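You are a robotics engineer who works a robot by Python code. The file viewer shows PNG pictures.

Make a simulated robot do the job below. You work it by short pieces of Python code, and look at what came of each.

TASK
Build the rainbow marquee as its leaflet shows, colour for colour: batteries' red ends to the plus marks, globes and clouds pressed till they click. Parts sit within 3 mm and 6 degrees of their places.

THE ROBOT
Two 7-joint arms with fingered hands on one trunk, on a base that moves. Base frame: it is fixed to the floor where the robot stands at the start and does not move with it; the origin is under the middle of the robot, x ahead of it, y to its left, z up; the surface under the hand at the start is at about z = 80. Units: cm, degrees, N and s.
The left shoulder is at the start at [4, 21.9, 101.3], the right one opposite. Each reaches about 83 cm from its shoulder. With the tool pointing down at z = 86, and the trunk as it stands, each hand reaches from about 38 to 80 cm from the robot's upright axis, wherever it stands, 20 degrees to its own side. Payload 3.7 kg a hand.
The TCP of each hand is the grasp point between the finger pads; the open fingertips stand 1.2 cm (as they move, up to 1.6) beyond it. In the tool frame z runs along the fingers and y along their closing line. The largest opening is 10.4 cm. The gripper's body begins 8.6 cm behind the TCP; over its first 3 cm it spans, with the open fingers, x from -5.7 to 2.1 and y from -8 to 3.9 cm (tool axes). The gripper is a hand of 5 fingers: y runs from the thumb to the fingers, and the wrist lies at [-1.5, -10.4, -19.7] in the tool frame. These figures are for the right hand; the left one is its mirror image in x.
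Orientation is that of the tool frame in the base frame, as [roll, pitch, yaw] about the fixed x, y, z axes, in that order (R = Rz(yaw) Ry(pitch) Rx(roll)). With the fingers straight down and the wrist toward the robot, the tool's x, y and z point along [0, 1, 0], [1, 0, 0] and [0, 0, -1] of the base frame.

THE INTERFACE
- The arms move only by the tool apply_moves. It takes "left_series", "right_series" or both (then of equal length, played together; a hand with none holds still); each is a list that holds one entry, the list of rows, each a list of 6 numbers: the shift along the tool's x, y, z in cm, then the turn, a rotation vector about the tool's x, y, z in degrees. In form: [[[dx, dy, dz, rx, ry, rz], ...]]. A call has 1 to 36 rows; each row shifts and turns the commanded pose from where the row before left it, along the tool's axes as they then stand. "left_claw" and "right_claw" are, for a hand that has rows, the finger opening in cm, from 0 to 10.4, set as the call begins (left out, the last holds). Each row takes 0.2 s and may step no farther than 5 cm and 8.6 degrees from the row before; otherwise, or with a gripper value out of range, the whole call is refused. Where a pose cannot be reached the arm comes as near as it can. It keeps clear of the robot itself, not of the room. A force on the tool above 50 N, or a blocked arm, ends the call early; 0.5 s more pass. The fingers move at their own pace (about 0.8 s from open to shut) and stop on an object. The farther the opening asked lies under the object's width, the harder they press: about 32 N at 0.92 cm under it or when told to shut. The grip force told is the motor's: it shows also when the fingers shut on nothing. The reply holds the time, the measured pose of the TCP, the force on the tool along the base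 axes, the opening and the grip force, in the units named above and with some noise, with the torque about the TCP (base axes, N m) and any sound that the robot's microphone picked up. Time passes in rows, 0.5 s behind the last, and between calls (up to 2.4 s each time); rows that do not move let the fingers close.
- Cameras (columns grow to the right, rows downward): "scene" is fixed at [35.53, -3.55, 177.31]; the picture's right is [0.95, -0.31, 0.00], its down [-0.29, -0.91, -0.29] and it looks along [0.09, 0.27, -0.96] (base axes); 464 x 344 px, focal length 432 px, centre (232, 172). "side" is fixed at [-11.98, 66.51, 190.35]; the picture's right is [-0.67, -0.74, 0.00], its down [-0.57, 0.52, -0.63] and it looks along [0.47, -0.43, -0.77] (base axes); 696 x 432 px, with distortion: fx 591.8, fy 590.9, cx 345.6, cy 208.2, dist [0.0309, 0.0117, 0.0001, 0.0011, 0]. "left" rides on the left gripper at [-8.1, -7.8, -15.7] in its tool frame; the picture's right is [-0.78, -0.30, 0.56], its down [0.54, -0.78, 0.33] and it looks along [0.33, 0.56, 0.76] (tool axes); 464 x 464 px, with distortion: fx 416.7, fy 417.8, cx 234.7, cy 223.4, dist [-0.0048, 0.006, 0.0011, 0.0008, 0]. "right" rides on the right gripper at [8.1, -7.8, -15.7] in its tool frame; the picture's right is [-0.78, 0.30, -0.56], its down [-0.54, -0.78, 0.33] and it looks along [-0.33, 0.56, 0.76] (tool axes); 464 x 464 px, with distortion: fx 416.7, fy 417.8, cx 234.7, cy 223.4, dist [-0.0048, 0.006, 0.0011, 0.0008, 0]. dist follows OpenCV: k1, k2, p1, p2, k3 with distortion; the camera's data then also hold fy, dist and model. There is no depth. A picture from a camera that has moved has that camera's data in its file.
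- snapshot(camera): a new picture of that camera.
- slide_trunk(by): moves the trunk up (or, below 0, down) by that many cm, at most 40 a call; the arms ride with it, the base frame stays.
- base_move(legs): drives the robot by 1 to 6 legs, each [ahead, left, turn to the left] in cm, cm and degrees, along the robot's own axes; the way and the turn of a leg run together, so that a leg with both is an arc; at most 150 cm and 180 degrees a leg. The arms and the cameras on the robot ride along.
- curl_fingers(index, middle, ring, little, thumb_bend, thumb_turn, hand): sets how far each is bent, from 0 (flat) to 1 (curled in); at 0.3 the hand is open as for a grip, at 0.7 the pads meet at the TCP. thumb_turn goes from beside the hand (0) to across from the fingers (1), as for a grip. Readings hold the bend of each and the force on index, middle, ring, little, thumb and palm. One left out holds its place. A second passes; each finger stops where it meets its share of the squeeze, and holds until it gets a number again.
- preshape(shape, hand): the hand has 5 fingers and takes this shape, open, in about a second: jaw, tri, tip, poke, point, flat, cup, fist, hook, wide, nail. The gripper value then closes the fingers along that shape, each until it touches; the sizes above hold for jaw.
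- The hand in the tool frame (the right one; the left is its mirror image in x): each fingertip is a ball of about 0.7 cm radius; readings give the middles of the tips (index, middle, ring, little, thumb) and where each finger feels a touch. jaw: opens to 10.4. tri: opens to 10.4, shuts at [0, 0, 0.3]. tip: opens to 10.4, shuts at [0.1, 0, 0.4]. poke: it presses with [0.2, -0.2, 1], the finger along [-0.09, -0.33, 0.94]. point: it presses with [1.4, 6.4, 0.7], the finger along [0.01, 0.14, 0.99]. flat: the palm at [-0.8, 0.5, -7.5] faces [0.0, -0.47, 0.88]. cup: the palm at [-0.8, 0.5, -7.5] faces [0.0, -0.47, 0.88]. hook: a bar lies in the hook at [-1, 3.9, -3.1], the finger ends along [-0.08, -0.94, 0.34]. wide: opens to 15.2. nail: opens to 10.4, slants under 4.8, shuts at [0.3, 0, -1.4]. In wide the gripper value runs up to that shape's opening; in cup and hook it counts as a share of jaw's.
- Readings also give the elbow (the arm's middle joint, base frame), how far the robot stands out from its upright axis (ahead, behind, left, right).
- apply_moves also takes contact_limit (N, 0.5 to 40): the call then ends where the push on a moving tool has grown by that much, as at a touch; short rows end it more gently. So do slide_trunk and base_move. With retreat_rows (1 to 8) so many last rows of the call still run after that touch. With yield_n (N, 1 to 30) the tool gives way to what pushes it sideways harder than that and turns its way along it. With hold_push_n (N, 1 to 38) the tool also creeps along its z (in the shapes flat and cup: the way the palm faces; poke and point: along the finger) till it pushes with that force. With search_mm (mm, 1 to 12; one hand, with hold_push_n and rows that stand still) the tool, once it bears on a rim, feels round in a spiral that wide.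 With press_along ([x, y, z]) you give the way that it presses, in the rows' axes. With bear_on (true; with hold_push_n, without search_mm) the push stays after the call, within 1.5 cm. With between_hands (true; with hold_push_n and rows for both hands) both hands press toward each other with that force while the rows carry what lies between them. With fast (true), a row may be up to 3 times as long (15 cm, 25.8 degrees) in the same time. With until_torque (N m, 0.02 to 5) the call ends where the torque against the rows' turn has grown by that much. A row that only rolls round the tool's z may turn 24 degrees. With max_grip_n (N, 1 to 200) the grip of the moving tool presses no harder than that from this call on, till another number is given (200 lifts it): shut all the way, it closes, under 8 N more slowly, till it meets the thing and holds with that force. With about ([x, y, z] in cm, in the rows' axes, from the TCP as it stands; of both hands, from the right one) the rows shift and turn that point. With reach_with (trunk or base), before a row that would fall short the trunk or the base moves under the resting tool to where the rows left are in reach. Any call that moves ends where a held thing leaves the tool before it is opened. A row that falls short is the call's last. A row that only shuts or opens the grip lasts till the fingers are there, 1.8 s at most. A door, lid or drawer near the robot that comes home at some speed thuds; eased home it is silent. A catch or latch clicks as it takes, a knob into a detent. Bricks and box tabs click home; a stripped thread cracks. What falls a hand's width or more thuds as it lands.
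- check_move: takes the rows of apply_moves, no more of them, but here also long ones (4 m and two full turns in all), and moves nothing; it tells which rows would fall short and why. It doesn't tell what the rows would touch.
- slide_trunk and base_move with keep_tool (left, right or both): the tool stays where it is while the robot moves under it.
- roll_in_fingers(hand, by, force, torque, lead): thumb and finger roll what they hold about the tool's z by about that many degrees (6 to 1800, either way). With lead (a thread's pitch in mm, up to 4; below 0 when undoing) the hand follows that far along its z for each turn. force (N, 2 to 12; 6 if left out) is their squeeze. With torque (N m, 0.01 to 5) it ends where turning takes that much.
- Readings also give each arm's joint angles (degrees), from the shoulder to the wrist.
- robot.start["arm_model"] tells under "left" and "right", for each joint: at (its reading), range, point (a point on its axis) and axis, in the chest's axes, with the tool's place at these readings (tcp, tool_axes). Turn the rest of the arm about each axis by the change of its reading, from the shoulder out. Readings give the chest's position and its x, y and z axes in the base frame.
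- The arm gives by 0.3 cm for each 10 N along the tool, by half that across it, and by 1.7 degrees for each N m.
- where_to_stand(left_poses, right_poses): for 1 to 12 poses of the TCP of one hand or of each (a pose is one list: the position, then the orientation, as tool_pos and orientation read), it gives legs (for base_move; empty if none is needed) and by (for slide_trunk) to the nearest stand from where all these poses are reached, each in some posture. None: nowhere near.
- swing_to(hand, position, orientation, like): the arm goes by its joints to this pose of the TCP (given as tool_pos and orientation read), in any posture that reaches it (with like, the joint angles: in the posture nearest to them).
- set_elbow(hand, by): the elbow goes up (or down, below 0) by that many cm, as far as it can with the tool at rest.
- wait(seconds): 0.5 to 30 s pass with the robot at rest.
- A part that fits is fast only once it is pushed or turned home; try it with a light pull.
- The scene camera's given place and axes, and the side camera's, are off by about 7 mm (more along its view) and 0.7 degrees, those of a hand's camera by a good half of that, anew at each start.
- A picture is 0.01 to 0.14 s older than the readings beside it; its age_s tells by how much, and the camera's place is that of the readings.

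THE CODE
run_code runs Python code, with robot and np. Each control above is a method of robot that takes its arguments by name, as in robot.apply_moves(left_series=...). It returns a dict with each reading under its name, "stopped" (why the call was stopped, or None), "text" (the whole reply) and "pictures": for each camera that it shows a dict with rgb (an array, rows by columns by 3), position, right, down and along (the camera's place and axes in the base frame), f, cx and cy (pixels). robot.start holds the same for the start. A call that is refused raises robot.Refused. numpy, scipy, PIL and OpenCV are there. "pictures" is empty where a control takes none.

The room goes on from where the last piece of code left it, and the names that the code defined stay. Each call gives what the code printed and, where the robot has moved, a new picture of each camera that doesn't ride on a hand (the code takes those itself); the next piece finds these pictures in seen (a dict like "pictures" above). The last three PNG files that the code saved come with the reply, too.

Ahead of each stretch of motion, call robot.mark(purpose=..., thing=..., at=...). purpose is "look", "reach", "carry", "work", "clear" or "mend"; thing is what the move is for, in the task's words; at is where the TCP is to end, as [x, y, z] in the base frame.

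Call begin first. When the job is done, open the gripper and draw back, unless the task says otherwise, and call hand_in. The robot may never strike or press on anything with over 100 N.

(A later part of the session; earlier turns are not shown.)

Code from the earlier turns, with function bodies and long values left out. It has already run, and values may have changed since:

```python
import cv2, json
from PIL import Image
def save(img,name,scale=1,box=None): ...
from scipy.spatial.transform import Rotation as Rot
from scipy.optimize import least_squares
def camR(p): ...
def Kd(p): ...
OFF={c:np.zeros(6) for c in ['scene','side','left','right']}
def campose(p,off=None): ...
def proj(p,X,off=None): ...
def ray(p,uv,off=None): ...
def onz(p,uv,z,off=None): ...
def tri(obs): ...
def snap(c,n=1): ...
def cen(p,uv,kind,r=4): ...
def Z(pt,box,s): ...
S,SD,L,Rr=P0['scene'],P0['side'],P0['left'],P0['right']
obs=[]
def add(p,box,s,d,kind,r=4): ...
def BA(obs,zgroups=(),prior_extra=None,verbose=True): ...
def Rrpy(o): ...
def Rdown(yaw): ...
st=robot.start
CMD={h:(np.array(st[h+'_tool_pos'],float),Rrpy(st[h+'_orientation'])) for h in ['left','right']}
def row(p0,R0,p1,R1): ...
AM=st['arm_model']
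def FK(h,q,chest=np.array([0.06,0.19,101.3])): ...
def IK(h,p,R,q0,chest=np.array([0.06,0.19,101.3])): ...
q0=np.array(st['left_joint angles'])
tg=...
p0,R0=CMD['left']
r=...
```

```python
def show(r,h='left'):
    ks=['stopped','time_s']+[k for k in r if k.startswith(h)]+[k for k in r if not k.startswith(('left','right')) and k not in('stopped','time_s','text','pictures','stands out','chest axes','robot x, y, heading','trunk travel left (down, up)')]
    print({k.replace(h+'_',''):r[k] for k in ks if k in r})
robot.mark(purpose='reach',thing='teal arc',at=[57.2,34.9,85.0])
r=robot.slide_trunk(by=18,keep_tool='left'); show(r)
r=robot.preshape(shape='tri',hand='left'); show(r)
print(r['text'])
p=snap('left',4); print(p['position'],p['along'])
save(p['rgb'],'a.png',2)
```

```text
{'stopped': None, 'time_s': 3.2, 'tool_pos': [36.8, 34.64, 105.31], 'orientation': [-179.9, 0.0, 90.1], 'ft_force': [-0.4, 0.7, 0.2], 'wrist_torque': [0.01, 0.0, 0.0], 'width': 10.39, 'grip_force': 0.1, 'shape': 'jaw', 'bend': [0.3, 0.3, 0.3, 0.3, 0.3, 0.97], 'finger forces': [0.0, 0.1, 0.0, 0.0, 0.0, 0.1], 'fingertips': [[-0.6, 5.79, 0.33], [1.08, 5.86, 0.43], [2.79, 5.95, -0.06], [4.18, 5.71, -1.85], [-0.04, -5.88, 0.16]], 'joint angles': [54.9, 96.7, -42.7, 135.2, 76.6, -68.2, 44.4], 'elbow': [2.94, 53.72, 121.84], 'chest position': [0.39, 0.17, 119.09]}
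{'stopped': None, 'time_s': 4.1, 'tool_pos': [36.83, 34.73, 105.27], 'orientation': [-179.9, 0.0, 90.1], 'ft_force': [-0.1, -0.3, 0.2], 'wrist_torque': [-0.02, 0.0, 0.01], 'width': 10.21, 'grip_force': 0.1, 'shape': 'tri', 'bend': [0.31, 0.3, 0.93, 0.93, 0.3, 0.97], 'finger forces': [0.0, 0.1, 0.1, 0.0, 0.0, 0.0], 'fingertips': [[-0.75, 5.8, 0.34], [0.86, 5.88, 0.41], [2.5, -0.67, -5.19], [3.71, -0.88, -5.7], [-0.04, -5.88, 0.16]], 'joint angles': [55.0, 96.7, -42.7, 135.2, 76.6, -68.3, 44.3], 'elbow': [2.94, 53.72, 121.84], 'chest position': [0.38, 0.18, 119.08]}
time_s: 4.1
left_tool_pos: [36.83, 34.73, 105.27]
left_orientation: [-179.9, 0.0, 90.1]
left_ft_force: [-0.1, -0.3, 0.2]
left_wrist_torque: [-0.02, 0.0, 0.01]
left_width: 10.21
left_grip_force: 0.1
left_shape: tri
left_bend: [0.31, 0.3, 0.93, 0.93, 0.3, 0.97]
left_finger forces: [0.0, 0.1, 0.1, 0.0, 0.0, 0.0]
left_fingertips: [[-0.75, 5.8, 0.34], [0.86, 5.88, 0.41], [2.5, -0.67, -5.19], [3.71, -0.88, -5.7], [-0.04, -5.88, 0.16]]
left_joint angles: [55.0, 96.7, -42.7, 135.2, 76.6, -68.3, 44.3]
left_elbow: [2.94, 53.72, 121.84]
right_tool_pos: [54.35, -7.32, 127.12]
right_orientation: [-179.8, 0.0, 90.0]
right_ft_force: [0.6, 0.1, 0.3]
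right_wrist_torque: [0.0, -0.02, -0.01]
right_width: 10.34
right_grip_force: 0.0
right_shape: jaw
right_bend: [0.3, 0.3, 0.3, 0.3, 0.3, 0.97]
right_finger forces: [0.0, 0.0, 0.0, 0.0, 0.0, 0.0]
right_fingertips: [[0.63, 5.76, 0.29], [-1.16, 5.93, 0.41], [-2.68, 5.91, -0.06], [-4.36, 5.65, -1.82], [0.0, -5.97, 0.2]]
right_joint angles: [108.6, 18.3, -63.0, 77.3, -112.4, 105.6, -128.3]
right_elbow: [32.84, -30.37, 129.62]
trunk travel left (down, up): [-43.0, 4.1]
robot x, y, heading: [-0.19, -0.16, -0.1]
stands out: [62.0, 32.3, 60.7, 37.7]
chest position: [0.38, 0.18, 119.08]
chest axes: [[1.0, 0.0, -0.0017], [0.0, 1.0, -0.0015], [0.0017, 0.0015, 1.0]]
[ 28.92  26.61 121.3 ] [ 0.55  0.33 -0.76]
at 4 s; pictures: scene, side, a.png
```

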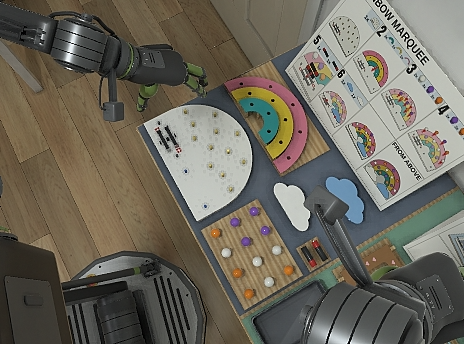

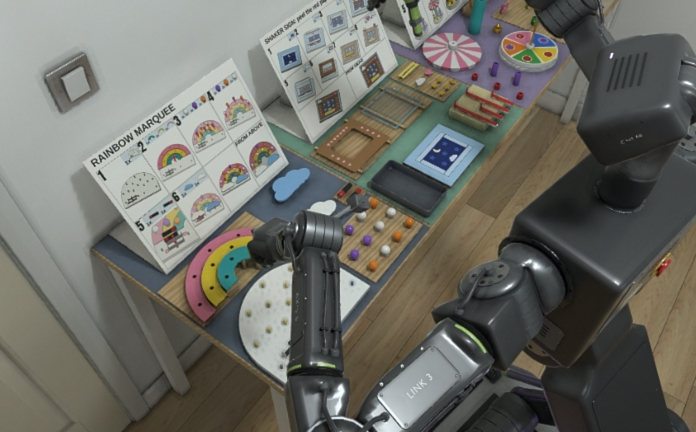

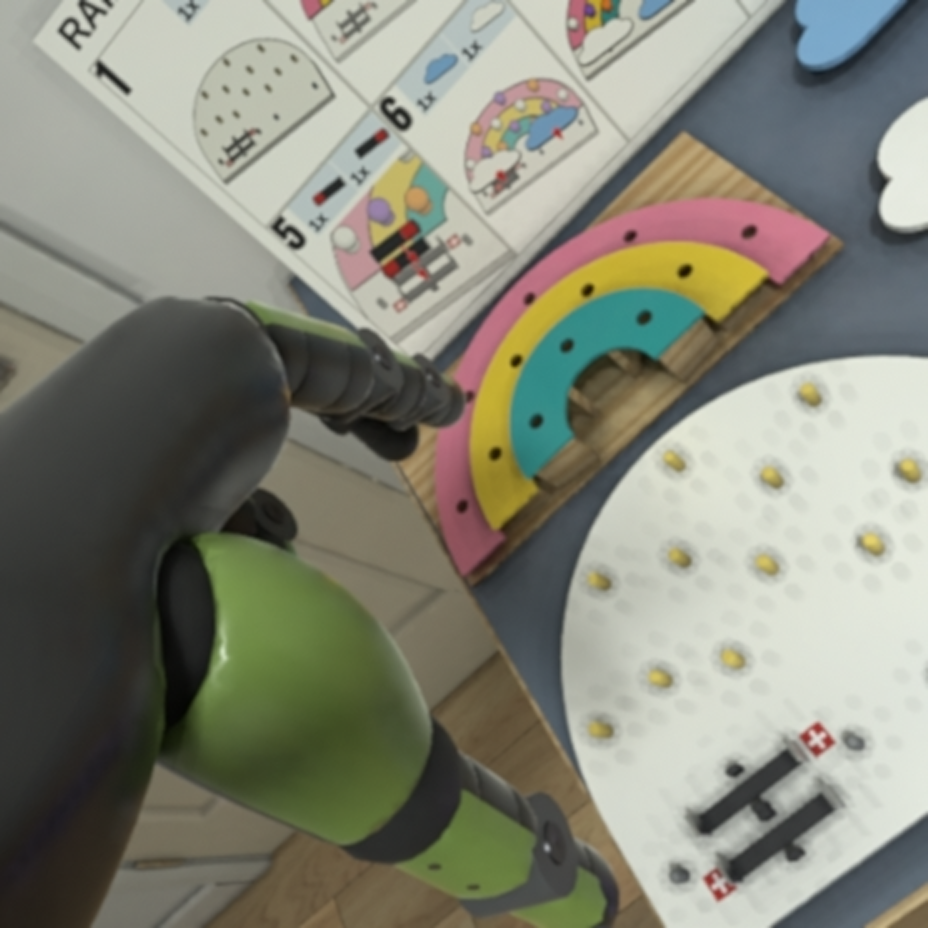

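```python
from scipy.spatial.transform import Slerp
from scipy.interpolate import CubicSpline
PAIRS=[(np.array(st['left_tool_pos']),Rrpy(st['left_orientation']),np.array(L['position']),camR(L)),(np.array(r['left_tool_pos']),Rrpy(r['left_orientation']),np.array(p['position']),camR(p))]
def mount():
    Rm=Rot.from_matrix([a[1].T@a[3] for a in PAIRS]).mean().as_matrix()
    tm=np.mean([Rm@a[3].T@(a[2]-a[0]) for a in PAIRS],0); return tm,Rm
TM,RM=mount()
def toolpose(p):
    R=camR(p)@RM.T; return np.array(p['position'])-R@TM,R
LAST={'r':r}
def look(n=3,pair=True):
    p=snap('left',n); r=LAST['r']
    if pair and not LAST.get('paired'):
        PAIRS.append((np.array(r['left_tool_pos']),Rrpy(r['left_orientation']),np.array(p['position']),camR(p))); LAST['paired']=True
    p['tips']=np.array(r['left_fingertips']); p['tool']=toolpose(p); return p
def here():
    return toolpose(snap('left',1))
def plan(p0,R0,pts,R1,step=3.0,rot=6.0,ease=True,nmin=1,smooth=1.5):
    P_=np.array([p0]+[np.array(q,float) for q in pts])
    # polyline with rounded corners
    poly=[P_[0]]
    for i in range(1,len(P_)-1):
        a,b,c=P_[i-1],P_[i],P_[i+1]; la,lc=np.linalg.norm(b-a),np.linalg.norm(c-b); d=min(smooth,la/2,lc/2)
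        s,e=b+(a-b)/la*d,b+(c-b)/lc*d
        for t in np.linspace(0,1,9): poly.append((1-t)**2*s+2*t*(1-t)*b+t*t*e)
    poly.append(P_[-1]); poly=np.array(poly)
    sl=np.r_[0,np.cumsum(np.linalg.norm(np.diff(poly,axis=0),axis=1))]; Lg=sl[-1]
    ang=np.degrees(np.linalg.norm(Rot.from_matrix(R0.T@R1).as_rotvec()))
    k=1.35 if ease else 1
    n=int(max(nmin,np.ceil(k*Lg/step),np.ceil(k*ang/rot)))
    t=np.arange(1,n+1)/n
    if ease: t=0.4*t+0.6*(1-np.cos(np.pi*t))/2
    sp=Slerp([0,1],Rot.from_matrix([R0,R1])); rows=[]; pp,RR=p0,R0
    for ti in t:
        q=np.array([np.interp(ti*Lg,sl,poly[:,j]) for j in range(3)]); Rq=sp(min(ti,1)).as_matrix()
        rows.append([float(v) for v in row(pp,RR,q,Rq)]); pp,RR=q,Rq
    return rows
def act(rows,claw=None,quiet=False,**kw):
    if claw is not None: kw['left_claw']=float(claw)
    r=robot.apply_moves(left_series=[rows],**kw); LAST['r']=r; LAST['paired']=False
    if not quiet: brief(r)
    return r
SKIP=('stopped','time_s','text','pictures','stands out','chest axes','robot x, y, heading','trunk travel left (down, up)','chest position')
def brief(r):
    ex={k:r[k] for k in r if not k.startswith('right') and k not in SKIP and k not in ['left_'+s for s in('tool_pos','orientation','ft_force','wrist_torque','width','grip_force','shape','bend','finger forces','fingertips','joint angles','elbow')]}
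    print('t',r['time_s'],'stop',r['stopped'],'pos',r['left_tool_pos'],r['left_orientation'],'F',r['left_ft_force'],'T',r['left_wrist_torque'],'w',r['left_width'],'g',r['left_grip_force'],r['left_finger forces'],ex)
def go(pts,R1=None,claw=None,step=3.0,ease=True,nmin=1,tail=0,smooth=1.5,start=None,**kw):
    p0,R0=start if start is not None else here()
    if R1 is None: R1=R0
    if np.ndim(pts)==1: pts=[pts]
    rows=plan(p0,R0,pts,R1,step,ease=ease,nmin=nmin,smooth=smooth)+[[0]*6]*tail
    return act(rows,claw,**kw)
print(TM,here())
L1=p; L1['tips']=np.array(r['left_fingertips'])
robot.mark(purpose='reach',thing='teal arc',at=[57.0,34.8,91.0])
r=go([46,34.7,98.5],Rdown(7),claw=5.2); L2=look(4); print(L2['tool'][0])
r=go([56.8,34.8,91],Rdown(11.5)); L3=look(4); print(L3['tool'][0],L3['tips'])
save(L2['rgb'],'a.png',2);save(L3['rgb'],'b.png',2)
```

```text
[ -8.15  -7.98 -15.95] (array([ 36.85,  34.76, 105.33]), array([[-0.,  1., -0.],
       [ 1.,  0., -0.],
       [-0., -0., -1.]]))
t 6.4 stop None pos [46.01, 34.54, 98.58] [179.8, 0.2, 96.9] F [0.6, 0.8, 0.0] T [0.01, -0.02, 0.03] w 5.14 g 0.1 [0.0, 0.0, 0.1, 0.0, 0.0, 0.0] {"left joints allow a turn about the tool's z of": [200.0, -130.0]}
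[46.21 34.7  98.43]
t 8.1 stop None pos [56.58, 34.55, 91.33] [-179.9, -0.3, 101.3] F [0.9, 0.1, 0.1] T [0.0, 0.0, -0.02] w 5.14 g 0.1 [0.1, 0.0, 0.0, 0.0, 0.0, 0.0] {"left joints allow a turn about the tool's z of": [110.0, -130.0]}
[56.73 34.55 91.03] [[-0.94  3.23  0.44]
 [ 0.87  3.31  0.41]
 [ 2.49 -0.69 -5.53]
 [ 3.63 -0.78 -6.24]
 [ 0.03 -3.4   0.29]]
at 8 s; pictures: scene, side, a.png, b.png
```

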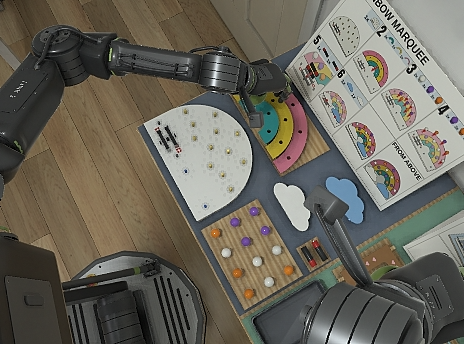

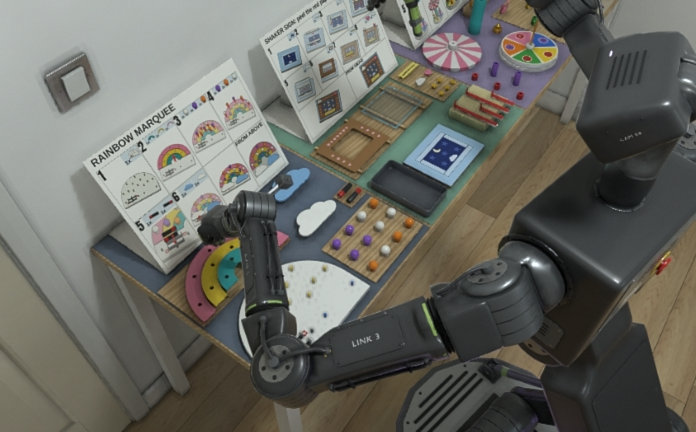

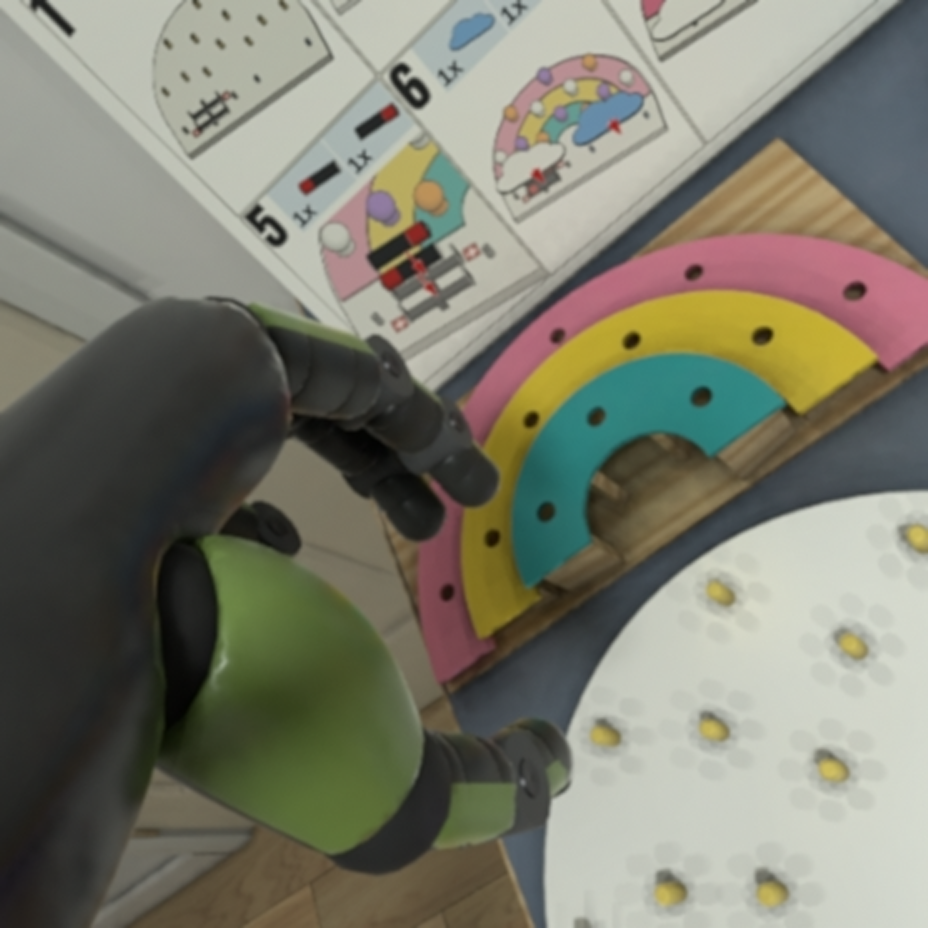

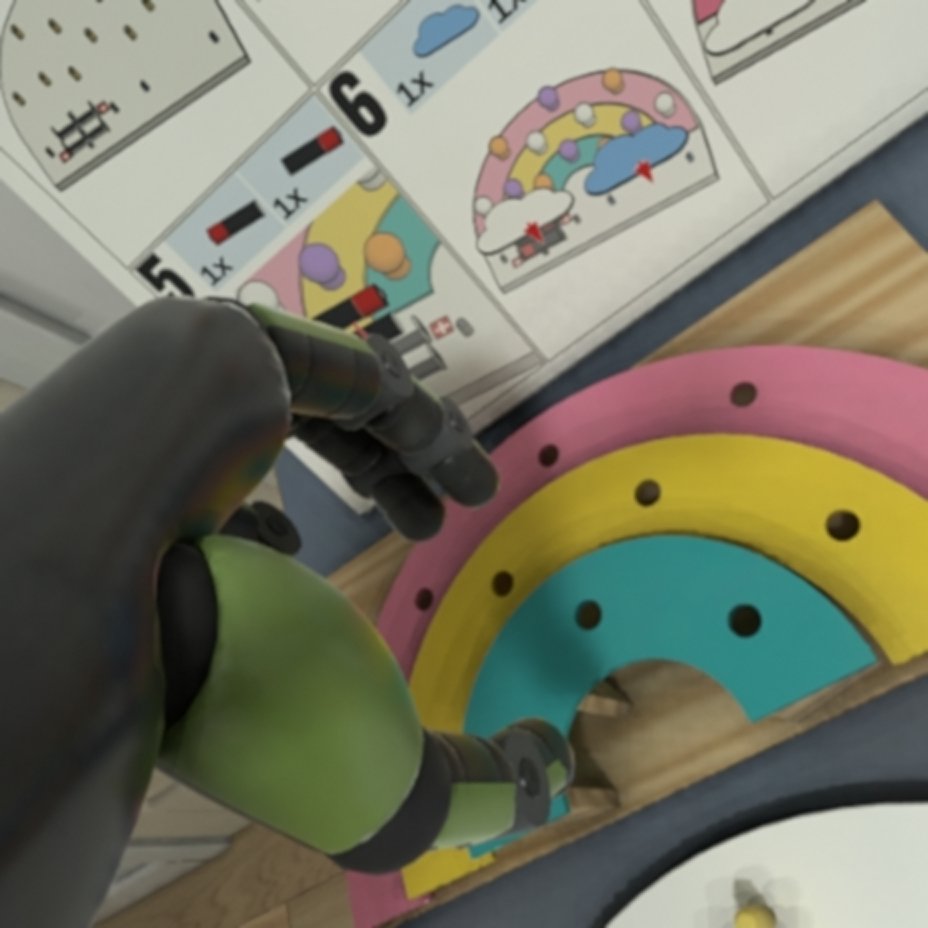

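```python
def addauto(p,keys,PTs,shift=(0,0)):
    for k in keys:
        X=PTs[k]; uv=proj(p,X)[0]+shift; d=np.linalg.norm(X-p['position'])
        kind={'h':'dark','l':'yellow','b':'blue','w':'dark'}[k[0]]
        rr=int(np.ceil(0.55*p['f']/d))+(1 if k[0]=='l' else 0)
        u2=cen(p,uv,kind,rr); obs.append((k,p,u2)); print(k,(u2-uv).round(1),end='; ')
    print()
add(L2,(0,0),2,dict(hp0=(447,593),hp2=(558,335),hp3=(694,272),hp4=(855,291),hy0=(492,538),hy1=(531,419),hy2=(632,340),hy3=(762,336),ht0=(546,511),ht1=(596,416),ht2=(701,396)),'dark',7)
add(L2,(0,0),2,dict(lp1=(605,735),lp2=(720,592),ly1=(713,729),ly2=(852,644),lt1=(831,770),ly0=(669,892),lt0=(771,893)),'yellow',11)
add(L3,(0,0),2,dict(hp1=(424,599),hp2=(548,455),hp3=(743,394),hy1=(502,583),hy2=(647,492),hy3=(843,525),ht1=(588,615),ht2=(744,620)),'dark',10)
add(L2,(0,0),2,dict(cRack=(779,137)),None); add(L3,(0,0),2,dict(cRack=(877,199)),None)
PT=BA(obs,('hp','hy','ht','g',('lp','ly','lt'),'b'))
for k,X in PT.items():
    if k[0] in 'hlc': print(k,X,[ (o[1]['name'][:2],(proj(o[1],X)[0]-o[2]).round(1).tolist()) for o in obs if o[0]==k])
def draw(p,name,s=2,pts=(),balls=(),curves=(),box=None):
    im=p['rgb']; x0=y0=0
    if box: x0,y0,x1,y1=box; im=im[y0:y1,x0:x1]
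    im=cv2.resize(np.ascontiguousarray(im),None,fx=s,fy=s,interpolation=cv2.INTER_CUBIC)
    T=lambda uv:((uv-[x0,y0]+.5)*s-.5)
    for X in pts:
        u=T(proj(p,X)[0]); cv2.drawMarker(im,(int(round(u[0])),int(round(u[1]))),(255,0,0),cv2.MARKER_CROSS,10,1)
    for X,rad in balls:
        R,t=campose(p); v=X-t; d=np.linalg.norm(v); v=v/d; a=np.cross(v,[0.3,0.2,1]);a/=np.linalg.norm(a);b=np.cross(v,a); th=np.linspace(0,2*np.pi,40)
        c=T(proj(p,X+rad*(np.outer(np.cos(th),a)+np.outer(np.sin(th),b)))); cv2.polylines(im,[np.round(c*16).astype(np.int32)],True,(0,255,255),1,cv2.LINE_AA,4)
    for C in curves:
        c=T(proj(p,C)); cv2.polylines(im,[np.round(c*16).astype(np.int32)],False,(255,0,0),1,cv2.LINE_AA,4)
    Image.fromarray(im).save(name)
def tipsw(p):
    t,R=toolpose(p); return t+p['tips']@R.T
print([ (a[1].T@(a[2]-a[0])).round(2).tolist() for a in PAIRS])
draw(L3,'a.png',5,balls=[(X,0.7) for X in tipsw(L3)],box=(150,170,350,440))
draw(L1,'b.png',4,balls=[(X,0.7) for X in tipsw(L1)],box=(130,150,350,464))
```

```text
{'scene': array([-0.18, -0.42, -0.81,  0.7 , -0.54,  1.58]), 'side': array([-1.35,  0.91, -1.58, -0.25,  1.2 ,  0.92]), 'left': array([-0.82,  1.4 , -0.09,  0.29,  0.28,  1.45]), 'right': array([-0.46,  0.51, -0.05, -0.48, -0.9 , -0.2 ])} 0.8497897944002116
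cBR [32.56 17.58 81.09] [('sc', [-0.4, 0.5]), ('si', [-0.7, -0.1])]
cPL [49.58 48.42 81.74] [('sc', [-0.1, -0.5]), ('si', [0.1, 0.1]), ('le', [0.1, -0.1])]
cPR [54.31 21.81 81.76] [('sc', [-0.1, 0.3]), ('le', [-0.1, -0.0])]
cRack [68.07 23.8  80.24] [('sc', [-0.0, 0.7]), ('si', [-0.1, -0.1]), ('le', [-0.2, -0.0]), ('le', [0.4, -0.4]), ('le', [-0.3, 0.3])]
cTRi [52.53 32.21 84.21] [('sc', [0.0, -0.2]), ('le', [0.1, 0.0])]
cTRo [53.16 28.89 84.29] [('sc', [-0.1, 0.3]), ('le', [-0.1, -0.0])]
cYRo [53.84 25.28 82.89] [('sc', [-0.1, 0.4]), ('le', [-0.1, -0.0])]
hp0 [53.57 46.87 81.79] [('sc', [-0.0, 0.0]), ('le', [-0.0, 0.0]), ('si', [-0.2, 0.2]), ('le', [0.2, -0.1])]
hp1 [60.06 43.64 81.77] [('sc', [-0.0, 0.3]), ('le', [0.3, 0.1]), ('si', [0.2, 0.2]), ('le', [-0.5, -0.2])]
hp2 [63.51 37.24 81.77] [('sc', [0.0, 0.1]), ('si', [0.2, 0.1]), ('le', [0.1, 0.1]), ('le', [-0.2, -0.1])]
hp3 [62.54 29.98 81.76] [('sc', [0.1, 0.0]), ('le', [-0.1, -0.3]), ('si', [0.1, -0.1]), ('le', [0.5, -0.0]), ('le', [-0.3, 0.1])]
hp4 [57.54 24.72 81.77] [('sc', [0.1, 0.0]), ('le', [-0.3, -0.0]), ('le', [0.2, 0.1])]
ht0 [53.51 39.45 84.67] [('sc', [0.0, -0.3]), ('le', [-0.2, -0.1]), ('si', [-0.1, -0.0]), ('le', [0.4, 0.1])]
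ht1 [56.44 35.91 84.66] [('sc', [-0.1, -0.2]), ('le', [-0.2, -0.0]), ('si', [0.2, -0.1]), ('le', [0.6, 0.1]), ('le', [-0.1, -0.1])]
ht2 [54.9  31.56 84.67] [('sc', [-0.1, -0.2]), ('le', [0.0, -0.1]), ('le', [0.6, 0.2]), ('le', [-0.1, -0.1])]
hy0 [54.34 43.01 83.19] [('sc', [0.1, -0.0]), ('le', [-0.1, -0.0]), ('si', [-0.1, -0.0]), ('le', [0.2, 0.1])]
hy1 [58.95 39.37 83.18] [('sc', [-0.1, -0.1]), ('le', [-0.0, 0.0]), ('si', [0.2, -0.0]), ('le', [0.6, 0.0]), ('le', [-0.2, -0.1])]
hy2 [59.99 33.58 83.18] [('sc', [-0.1, 0.1]), ('le', [-0.1, -0.1]), ('si', [0.0, -0.1]), ('le', [0.3, 0.1]), ('le', [-0.1, -0.0])]
hy3 [56.88 28.56 83.19] [('sc', [-0.0, -0.0]), ('le', [0.1, -0.1]), ('le', [0.8, 0.2]), ('le', [-0.2, -0.1])]
leafBL [65.61 47.44 80.46] [('sc', [0.0, -0.0]), ('si', [0.0, 0.0])]
leafBR [73.27  6.05 80.24] [('sc', [0.2, 0.1]), ('si', [-0.4, -0.5]), ('ri', [-0.2, 0.2])]
lp0 [38.07 44.06 82.48] [('sc', [-0.0, 0.0]), ('le', [0.0, -0.1]), ('si', [-0.1, 0.2])]
lp1 [44.66 40.89 82.47] [('sc', [0.1, 0.1]), ('le', [0.0, 0.1]), ('si', [-0.1, -0.1]), ('le', [0.0, -0.0])]
lp2 [48.12 34.44 82.47] [('sc', [0.1, -0.3]), ('le', [-0.3, -0.0]), ('si', [-0.0, -0.2]), ('le', [0.3, 0.1])]
lp3 [47.1  27.16 82.47] [('sc', [-0.1, -0.1]), ('le', [0.0, -0.1])]
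lt0 [38.04 36.69 82.47] [('sc', [-0.0, -0.3]), ('le', [-0.4, -0.0]), ('le', [0.3, 0.0])]
lt1 [41.05 33.17 82.47] [('sc', [0.1, -0.0]), ('le', [-0.7, -0.0]), ('le', [0.2, 0.1])]
lt2 [39.46 28.78 82.47] [('sc', [0.0, 0.1]), ('le', [-0.0, 0.0])]
ly0 [38.85 40.24 82.47] [('sc', [0.0, -0.0]), ('le', [-0.5, 0.1]), ('le', [0.3, -0.0])]
ly1 [43.52 36.6  82.47] [('sc', [0.1, -0.0]), ('le', [-0.2, -0.0]), ('si', [-0.0, 0.0]), ('le', [0.2, 0.1])]
ly2 [44.57 30.81 82.47] [('sc', [0.1, 0.2]), ('le', [-0.5, 0.0]), ('le', [0.1, 0.0])]
ly3 [41.44 25.73 82.47] [('sc', [0.1, 0.1]), ('le', [-0.0, 0.0])]
[[-8.19, -8.01, -15.89], [-8.11, -7.95, -16.02], [-8.04, -7.75, -15.8], [-8.15, -7.84, -15.67]]
at 8 s; pictures: a.png, b.png
```

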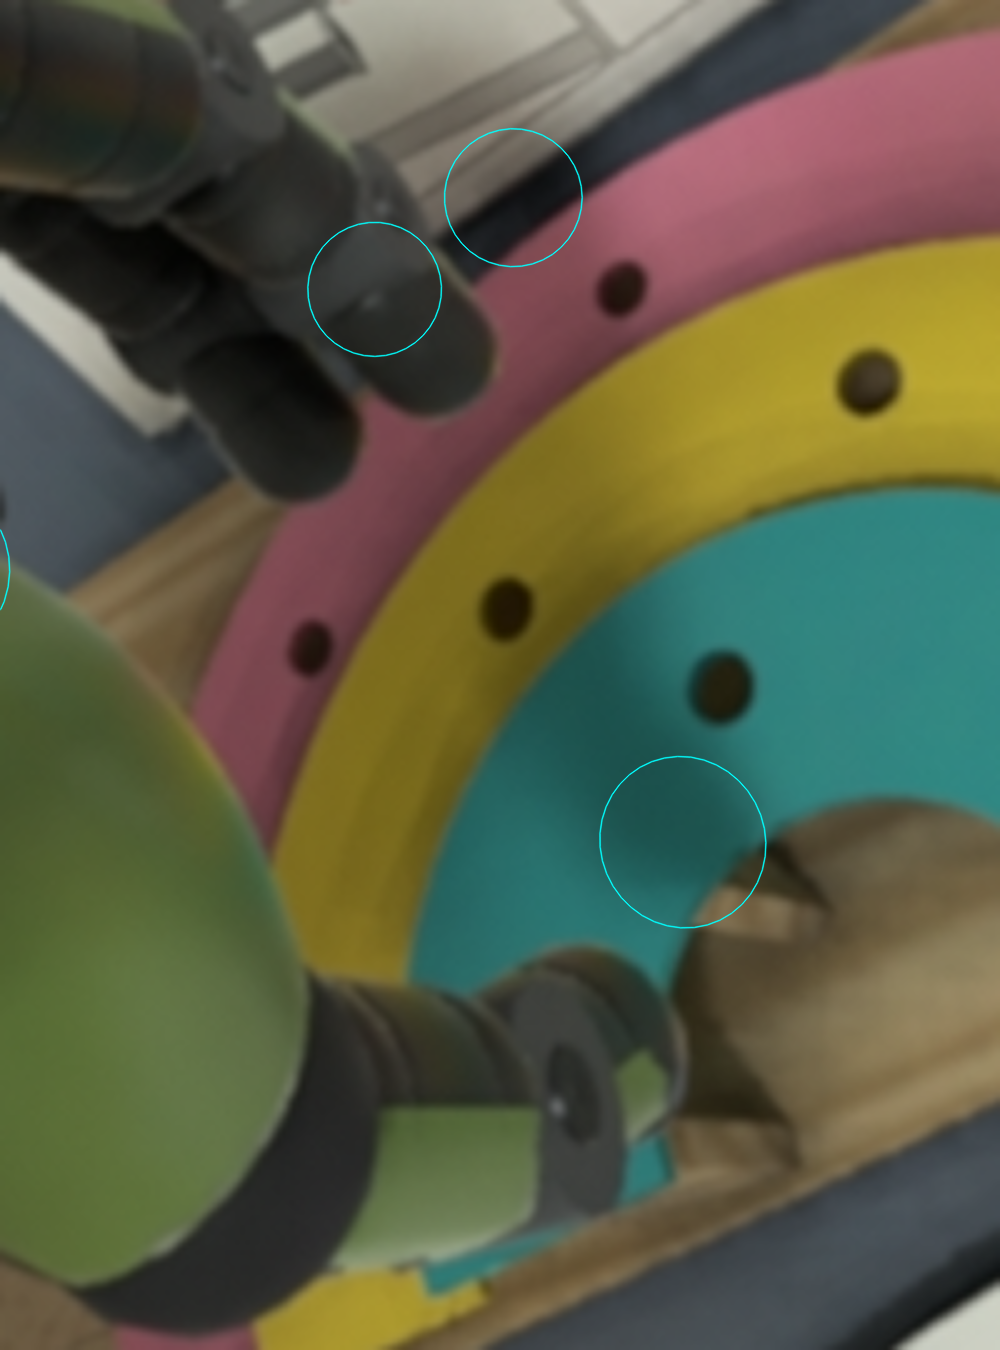

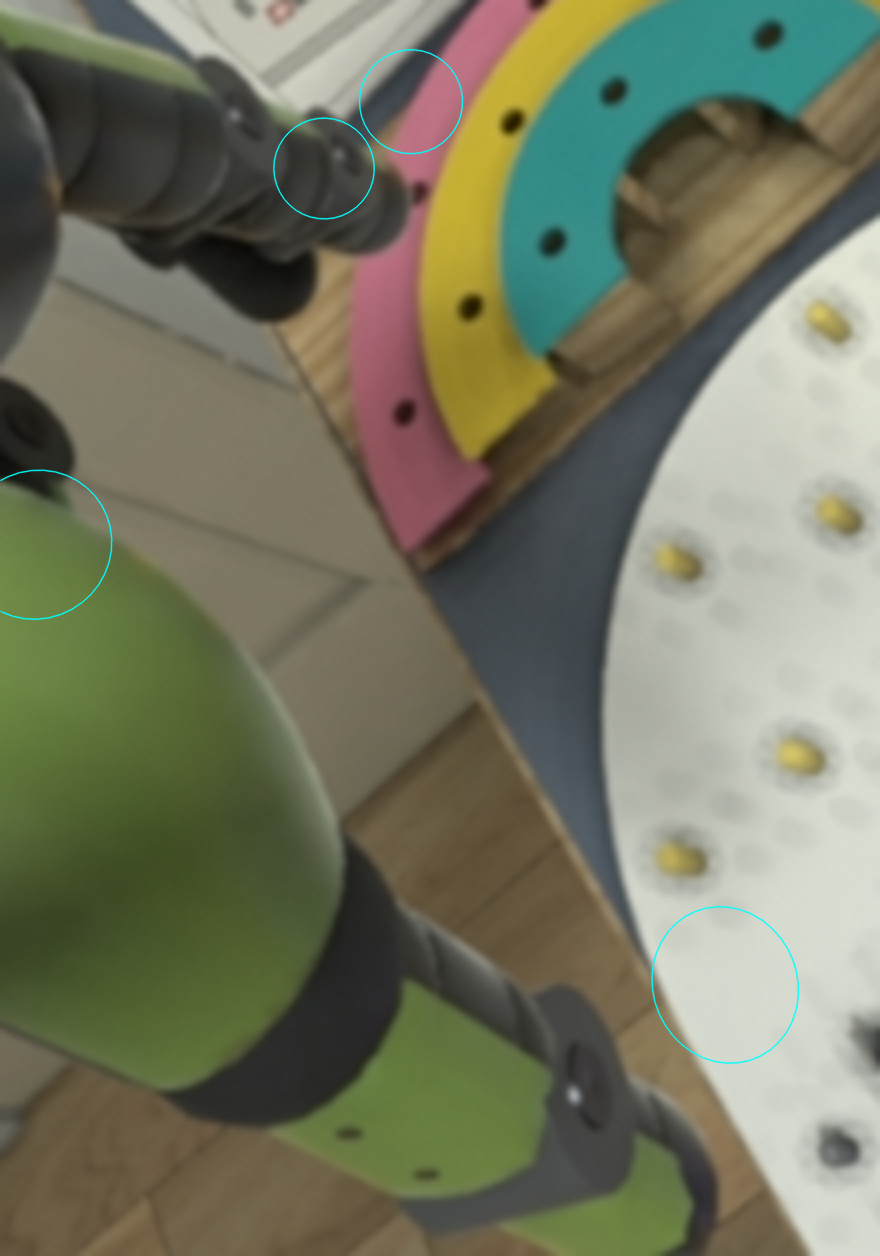

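```python
TM=np.array([-8.12,-7.84,-15.75]); RM=mount()[1]
def campose(p,off=None,dev=None):
    if off is None: off=OFF[p['name']]
    R=p.get('_R')
    if R is None: R=p['_R']=camR(p)
    t=np.array(p['position'],float)
    if dev is None: dev=p.get('dev')
    if dev is not None:   # true tool pose = reported one, shifted and turned about the TCP (base axes)
        c=t-R@RM.T@TM; D=Rot.from_rotvec(np.radians(dev[3:])).as_matrix(); t=c+dev[:3]+D@(t-c); R=D@R
    return R@Rot.from_rotvec(np.radians(off[3:])).as_matrix(), t+R@off[:3]
def projc(p,c):
    K,d=Kd(p); x=c[:,0]/c[:,2]; y=c[:,1]/c[:,2]; r2=x*x+y*y
    k=1+d[0]*r2+d[1]*r2**2+d[4]*r2**3
    xd=x*k+2*d[2]*x*y+d[3]*(r2+2*x*x); yd=y*k+d[2]*(r2+2*y*y)+2*d[3]*x*y
    return np.stack([K[0,0]*xd+K[0,2]-0.5,K[1,1]*yd+K[1,2]-0.5],1)
def proj(p,X,off=None,dev=None):
    R,t=campose(p,off,dev); return projc(p,(np.atleast_2d(X)-t)@R)
def projtool(p,Xt,off=None):
    if off is None: off=OFF['left']
    R=RM@Rot.from_rotvec(np.radians(off[3:])).as_matrix(); t=TM+RM@off[:3]
    return projc(p,(np.atleast_2d(Xt)-t)@R)
def truetool(p):
    t,R=toolpose(p); d=p.get('dev')
    if d is None: return t,R
    return t+d[:3],Rot.from_rotvec(np.radians(d[3:])).as_matrix()@R
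def tipsw(p):
    t,R=truetool(p); return t+p['tips']@R.T
TIPOBS=[(L3['tips'][0],Z((432,352),(150,170),5)),(L3['tips'][1],Z((297,437),(150,170),5)),(L3['tips'][4],Z((595,1035),(150,170),5)),
        (L1['tips'][0],Z((360,203),(130,150),4)),(L1['tips'][1],Z((268,272),(130,150),4)),(L1['tips'][4],Z((640,1185),(130,150),4))]
def BA(obs,zgroups=(),verbose=True):
    names=[k for k in sorted(set(o[0] for o in obs)) if sum(o[0]==k for o in obs)>1]
    idx={k:i for i,k in enumerate(names)}
    cams=['scene','side','left','right']
    X0=np.array([tri([(o[1],o[2]) for o in obs if o[0]==k]) for k in names])
    pics=[]
    for o in obs:
        if not any(o[1] is q for q in pics): pics.append(o[1])
    lp=[p for p in pics if p['name']=='left']
    G=[(p,np.array([idx[o[0]] for o in obs if o[1] is p and o[0] in idx]),np.array([o[2] for o in obs if o[1] is p and o[0] in idx]),
        np.array([0.2 if o[0][0] in 'h' else 0.3 if o[0][0] in 'lb' and not o[0].startswith('leaf') else 0.7 for o in obs if o[1] is p and o[0] in idx])) for p in pics]
    sig={'scene':[.5,.5,.9,.5,.5,.5],'side':[.5,.5,.9,.5,.5,.5],'left':[.25,.25,.25,.3,.3,.3],'right':[.25,.25,.25,.3,.3,.3]}
    TX=np.array([a for a,b in TIPOBS]); TU=np.array([b for a,b in TIPOBS]); n0=24+6*len(lp)
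    def f(x):
        off=dict(zip(cams,x[:24].reshape(4,6))); dv=x[24:n0].reshape(-1,6); X=x[n0:].reshape(-1,3); r=[]
        for p,ii,uv,s in G:
            d=[dv[i] for i,q in enumerate(lp) if q is p]
            if len(ii): r.append(((proj(p,X[ii],off[p['name']],d[0] if d else None)-uv)/s[:,None]).ravel())
        for c in cams: r.append(off[c]/np.array(sig[c]))
        r.append((dv/np.array([.12]*3+[.25]*3)).ravel())
        r.append(((projtool(lp[0],TX,off['left'])-TU)/1.8).ravel())
        for g in zgroups:
            z=X[[idx[k] for k in names if k.startswith(g)],2]; r.append((z-z.mean())/0.02)
        return np.concatenate(r)
    s=least_squares(f,np.r_[np.concatenate([OFF[c] for c in cams]),np.concatenate([p.get('dev',np.zeros(6)) for p in lp]),X0.ravel()],loss='soft_l1',f_scale=2)
    for c,o in zip(cams,s.x[:24].reshape(4,6)): OFF[c]=o
    for p,d in zip(lp,s.x[24:n0].reshape(-1,6)): p['dev']=d
    X=s.x[n0:].reshape(-1,3)
    if verbose: print(OFF,np.sqrt(np.mean(s.fun**2))); print(s.x[24:n0].reshape(-1,6)); print((projtool(lp[0],TX)-TU).round(1).tolist())
    return dict(zip(names,X))
for c in OFF: OFF[c]=np.zeros(6)
PT=BA(obs,('hp','hy','ht','g',('lp','ly','lt'),'b'))
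for k,X in PT.items():
    if k[0] in 'hlc': print(k,X,[ (o[1]['name'][:2],(proj(o[1],X)[0]-o[2]).round(1).tolist()) for o in obs if o[0]==k])
draw(L3,'a.png',5,balls=[(X,0.7) for X in tipsw(L3)],box=(150,170,350,440))
```

```text
{'scene': array([ 0.7 , -0.24, -0.85,  0.44,  0.01,  0.33]), 'side': array([ 0.05,  0.1 , -0.22,  0.09,  0.4 ,  0.03]), 'left': array([ 0.09, -0.08,  0.31,  0.17, -0.29,  0.31]), 'right': array([ 0.08, -0.01,  0.03,  0.  ,  0.11,  0.02])} 0.3682700277036115
[[ 0.06  0.01 -0.1  -0.04 -0.02 -0.01]
 [-0.09 -0.06 -0.01  0.07 -0.08  0.01]
 [-0.01  0.07  0.09  0.27 -0.02 -0.01]]
[[2.0, -1.2], [0.7, -0.8], [-1.9, 2.8], [-0.2, 1.0], [0.7, -0.3], [-0.5, -1.8]]
cBR [34.27 16.17 81.05] [('sc', [-0.4, 0.5]), ('si', [-0.7, -0.2])]
cPL [50.72 47.33 81.56] [('sc', [-0.1, -0.6]), ('si', [0.0, 0.0]), ('le', [0.2, -0.1])]
cPR [55.96 20.86 81.71] [('sc', [-0.1, 0.3]), ('le', [-0.1, -0.0])]
cRack [69.67 23.14 80.29] [('sc', [-0.3, 0.7]), ('si', [-0.2, -0.1]), ('le', [-0.2, 0.3]), ('le', [-0.1, -0.1]), ('le', [0.1, -0.1])]
cTRi [53.93 31.21 84.14] [('sc', [0.0, -0.2]), ('le', [0.1, 0.0])]
cTRo [54.62 27.92 84.23] [('sc', [-0.1, 0.3]), ('le', [-0.1, -0.0])]
cYRo [55.4  24.33 82.84] [('sc', [-0.1, 0.4]), ('le', [-0.1, -0.0])]
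hp0 [54.69 45.83 81.72] [('sc', [-0.1, -0.0]), ('le', [0.0, 0.0]), ('si', [-0.0, 0.0]), ('le', [0.0, -0.1])]
hp1 [61.31 42.79 81.71] [('sc', [-0.0, 0.2]), ('le', [0.1, 0.0]), ('si', [0.1, 0.1]), ('le', [-0.2, -0.1])]
hp2 [64.88 36.46 81.71] [('sc', [0.0, 0.1]), ('si', [0.1, 0.0]), ('le', [-0.2, 0.0]), ('le', [0.1, -0.0])]
hp3 [64.04 29.19 81.71] [('sc', [0.0, 0.0]), ('le', [-0.0, -0.1]), ('si', [-0.0, -0.0]), ('le', [0.0, 0.0]), ('le', [-0.0, 0.0])]
hp4 [59.11 23.81 81.72] [('sc', [-0.0, 0.2]), ('le', [0.0, 0.1]), ('le', [-0.1, -0.0])]
ht0 [54.78 38.45 84.54] [('sc', [0.0, -0.2]), ('le', [-0.0, -0.1]), ('si', [-0.0, 0.1]), ('le', [0.1, 0.0])]
ht1 [57.82 35.   84.54] [('sc', [-0.0, -0.1]), ('le', [-0.1, 0.0]), ('si', [0.1, 0.1]), ('le', [0.1, -0.1]), ('le', [0.0, 0.0])]
ht2 [56.35 30.62 84.54] [('sc', [0.0, -0.1]), ('le', [0.1, -0.1]), ('le', [-0.0, 0.0]), ('le', [-0.0, 0.0])]
hy0 [55.53 42.01 83.09] [('sc', [0.0, 0.0]), ('le', [0.0, -0.0]), ('si', [-0.0, -0.1]), ('le', [-0.0, 0.1])]
hy1 [60.26 38.51 83.09] [('sc', [-0.0, -0.1]), ('le', [-0.1, 0.0]), ('si', [0.0, -0.0]), ('le', [0.1, -0.2]), ('le', [-0.0, 0.1])]
hy2 [61.41 32.73 83.1 ] [('sc', [-0.0, 0.2]), ('le', [-0.1, 0.0]), ('si', [-0.1, -0.0]), ('le', [-0.1, -0.0]), ('le', [0.1, 0.0])]
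hy3 [58.39 27.66 83.1 ] [('sc', [0.0, -0.0]), ('le', [0.1, 0.0]), ('le', [0.1, 0.1]), ('le', [-0.1, -0.1])]
leafBL [66.79 46.67 80.33] [('sc', [-0.0, 0.0]), ('si', [-0.0, -0.0])]
leafBR [75.26  5.46 80.21] [('sc', [-0.3, 0.2]), ('si', [-0.4, -0.1]), ('ri', [0.1, -0.0])]
lp0 [39.28 42.71 82.31] [('sc', [-0.1, -0.1]), ('le', [0.0, -0.0]), ('si', [-0.0, -0.0])]
lp1 [45.91 39.68 82.32] [('sc', [0.0, 0.1]), ('le', [0.3, 0.1]), ('si', [-0.0, -0.1]), ('le', [-0.2, -0.1])]
lp2 [49.5  33.33 82.32] [('sc', [0.1, -0.2]), ('le', [0.0, 0.0]), ('si', [0.0, -0.0]), ('le', [0.1, -0.0])]
lp3 [48.65 26.06 82.31] [('sc', [-0.0, -0.1]), ('le', [0.0, -0.0])]
lt0 [39.39 35.34 82.31] [('sc', [-0.0, -0.2]), ('le', [-0.0, -0.1]), ('le', [0.0, 0.1])]
lt1 [42.45 31.9  82.31] [('sc', [0.1, 0.1]), ('le', [-0.2, -0.1]), ('le', [0.1, 0.1])]
lt2 [40.97 27.53 82.32] [('sc', [0.1, 0.0]), ('le', [-0.0, 0.0])]
ly0 [40.12 38.88 82.32] [('sc', [-0.0, 0.0]), ('le', [-0.1, 0.0]), ('le', [0.1, 0.0])]
ly1 [44.85 35.37 82.32] [('sc', [0.1, 0.0]), ('le', [0.1, -0.0]), ('si', [0.1, 0.1]), ('le', [-0.1, 0.0])]
ly2 [46.02 29.62 82.32] [('sc', [0.0, 0.3]), ('le', [-0.0, 0.1]), ('le', [-0.0, -0.0])]
ly3 [43.01 24.54 82.32] [('sc', [0.2, 0.0]), ('le', [0.0, 0.1])]
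at 8 s; pictures: a.png
```

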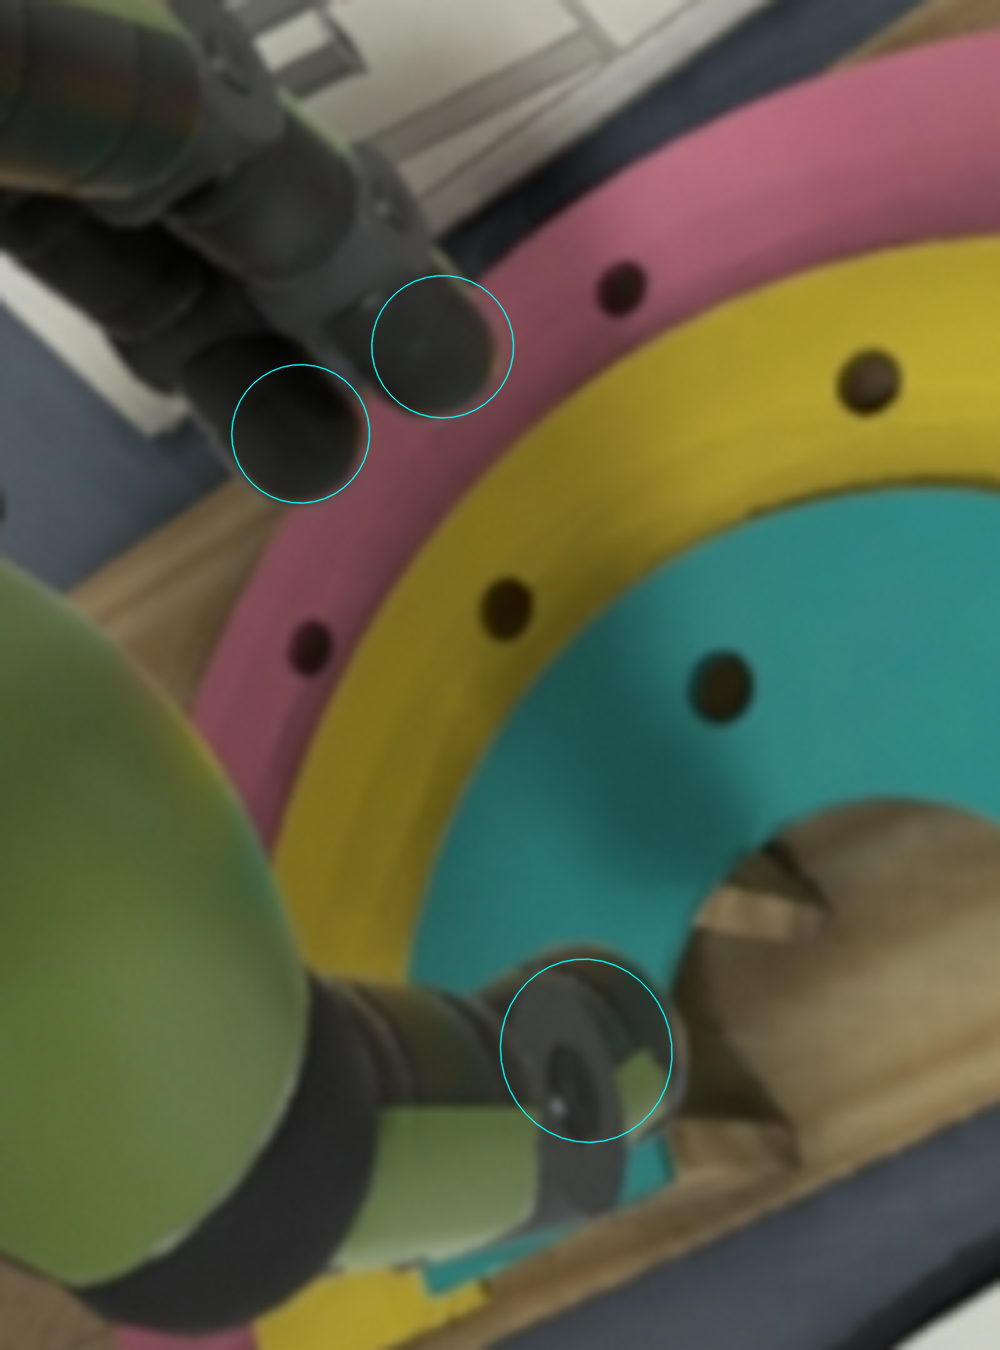

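```python
from scipy.ndimage import map_coordinates, gaussian_filter1d
ANG={'t':[150,90,30],'y':[157.5,112.5,67.5,22.5],'p':[162,126,90,54,18]}
def frame2(c,yaw):
    # local a: to the right (as the leaflet shows), b: up the rainbow
    y=np.radians(yaw); return np.array([[np.sin(y),np.cos(y),0],[-np.cos(y),np.sin(y),0],[0,0,1.]]),np.array(c,float)
def W(F,a): return F[1]+np.atleast_2d(a)@F[0].T
def Loc(F,X): return (np.atleast_2d(X)-F[1])@F[0]
def polar(r,a,z=0): a=np.radians(np.atleast_1d(a)); return np.stack([r*np.cos(a),r*np.sin(a),np.zeros_like(a)+z],1)
def fitpat(pref,arcs):
    def f(x):
        F=frame2([x[0],x[1],0],x[2]); return np.concatenate([(W(F,polar(x[3+j],ANG[a]))-np.array([PT[pref+a+str(i)] for i in range(len(ANG[a]))]))[:,:2].ravel() for j,a in enumerate(arcs)])
    s=least_squares(f,[45,33,11]+[{'t':5,'y':8.5,'p':12}[a] for a in arcs]); return s.x,np.abs(s.fun).max()
print('board',fitpat('l','typ'))
for a in 'typ': print(a,fitpat('h',a))
def edges(p,C,search=4,mask=None,minc=6):
    uv=proj(p,C); tg_=np.gradient(uv,axis=0); n=np.c_[-tg_[:,1],tg_[:,0]]; n/=np.linalg.norm(n,axis=1)[:,None]
    s=np.arange(-search-1,search+1.01,0.25); im=p['rgbf']; H,Wd=im.shape[:2]; out=[]
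    for i in range(len(uv)):
        q=uv[i]+np.outer(s,n[i])
        if q.min()<1 or q[:,0].max()>Wd-2 or q[:,1].max()>H-2: continue
        if mask is not None and mask[int(uv[i,1]),int(uv[i,0])]: continue
        pr=np.stack([map_coordinates(im[...,c],[q[:,1],q[:,0]],order=1) for c in range(3)],1)
        g=np.linalg.norm(gaussian_filter1d(pr,2.5,axis=0,order=1),axis=1)*4; g[:4]=0;g[-4:]=0
        j=g.argmax()
        if g[j]<minc or j<=4 or j>=len(s)-5: continue
        dj=0.5*(g[j-1]-g[j+1])/(g[j-1]-2*g[j]+g[j+1]); out.append((i,uv[i]+n[i]*(s[j]+dj*0.25),n[i]))
    return np.array([o[0] for o in out],int),np.array([o[1] for o in out]).reshape(-1,2),np.array([o[2] for o in out]).reshape(-1,2)
def handmask(p):
    m=np.zeros((464,464),np.uint8)
    cv2.fillPoly(m,[np.array([[0,190],[75,140],[125,143],[200,165],[215,250],[150,285],[215,355],[225,464],[0,464]])],1)
    if 'tips' in p:
        u=projtool(p,p['tips'])
        cv2.line(m,(190,190),tuple(u[0].astype(int)),1,44); cv2.line(m,(160,220),tuple(u[1].astype(int)),1,44); cv2.line(m,(200,400),tuple(u[4].astype(int)),1,60)
    return m
L['tips']=np.array(st['left_fingertips'])
xb=fitpat('l','typ')[0]
th=np.linspace(5,175,120)
x=np.array([xb[0],xb[1],14.0,81.3])
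cur=lambda x:W(frame2([x[0],x[1],x[3]],xb[2]),polar(x[2],th))
for it in range(3):
    E=[(p,)+edges(p,cur(x),5 if it==0 else 3,handmask(p) if p['name']=='left' else None,15) for p in (S,L,L2,L3)]
    s=least_squares(lambda x:np.concatenate([((proj(p,cur(x)[i])-u)*n).sum(1) for p,i,u,n in E if len(i)]),x,loss='cauchy',f_scale=0.4); x=s.x
    print('backplate rim',x,np.median(np.abs(s.fun)),len(s.fun))
draw(L2,'a.png',5,curves=[cur(x)],box=(264,230,464,464),pts=[PT[k] for k in PT if k[:2] in('lp','ly','lt')])
for a,rs in dict(t=(3.4,6.8),y=(10.2,),p=(13.6,)).items():
    xa=fitpat('h',a)[0]; z=PT['h'+a+'1'][2]
    for r0 in rs:
        for p in (L,L2,L3):
            i,u,n=edges(p,W(frame2([xa[0],xa[1],z],xa[2]),polar(r0,th)),5,handmask(p))
            q=Loc(frame2([xa[0],xa[1],z],xa[2]),onz(p,u,z)); print(a,r0,np.percentile(np.hypot(q[:,0],q[:,1]),[20,50,80]))
save(L3['rgb'],'b.png',8,(270,260,464,400))
```

```text
Traceback (most recent call last):
  File "code14", line 14, in <module>
    print('board',fitpat('l','typ'))
                  ~~~~~~^^^^^^^^^^^
  File "code14", line 13, in fitpat
    s=least_squares(f,[45,33,11]+[{'t':5,'y':8.5,'p':12}[a] for a in arcs]); return s.x,np.abs(s.fun).max()
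  File "code14", line 12, in f
    F=frame2([x[0],x[1],0],x[2]); return np.concatenate([(W(F,polar(x[3+j],ANG[a]))-np.array([PT[pref+a+str(i)] for i in range(len(ANG[a]))]))[:,:2].ravel() for j,a in enumerate(arcs)])
                                                                                              ~~^^^^^^^^^^^^^^^
KeyError: 'lp4'
at 8 s; pictures: none, as the robot has not moved
```

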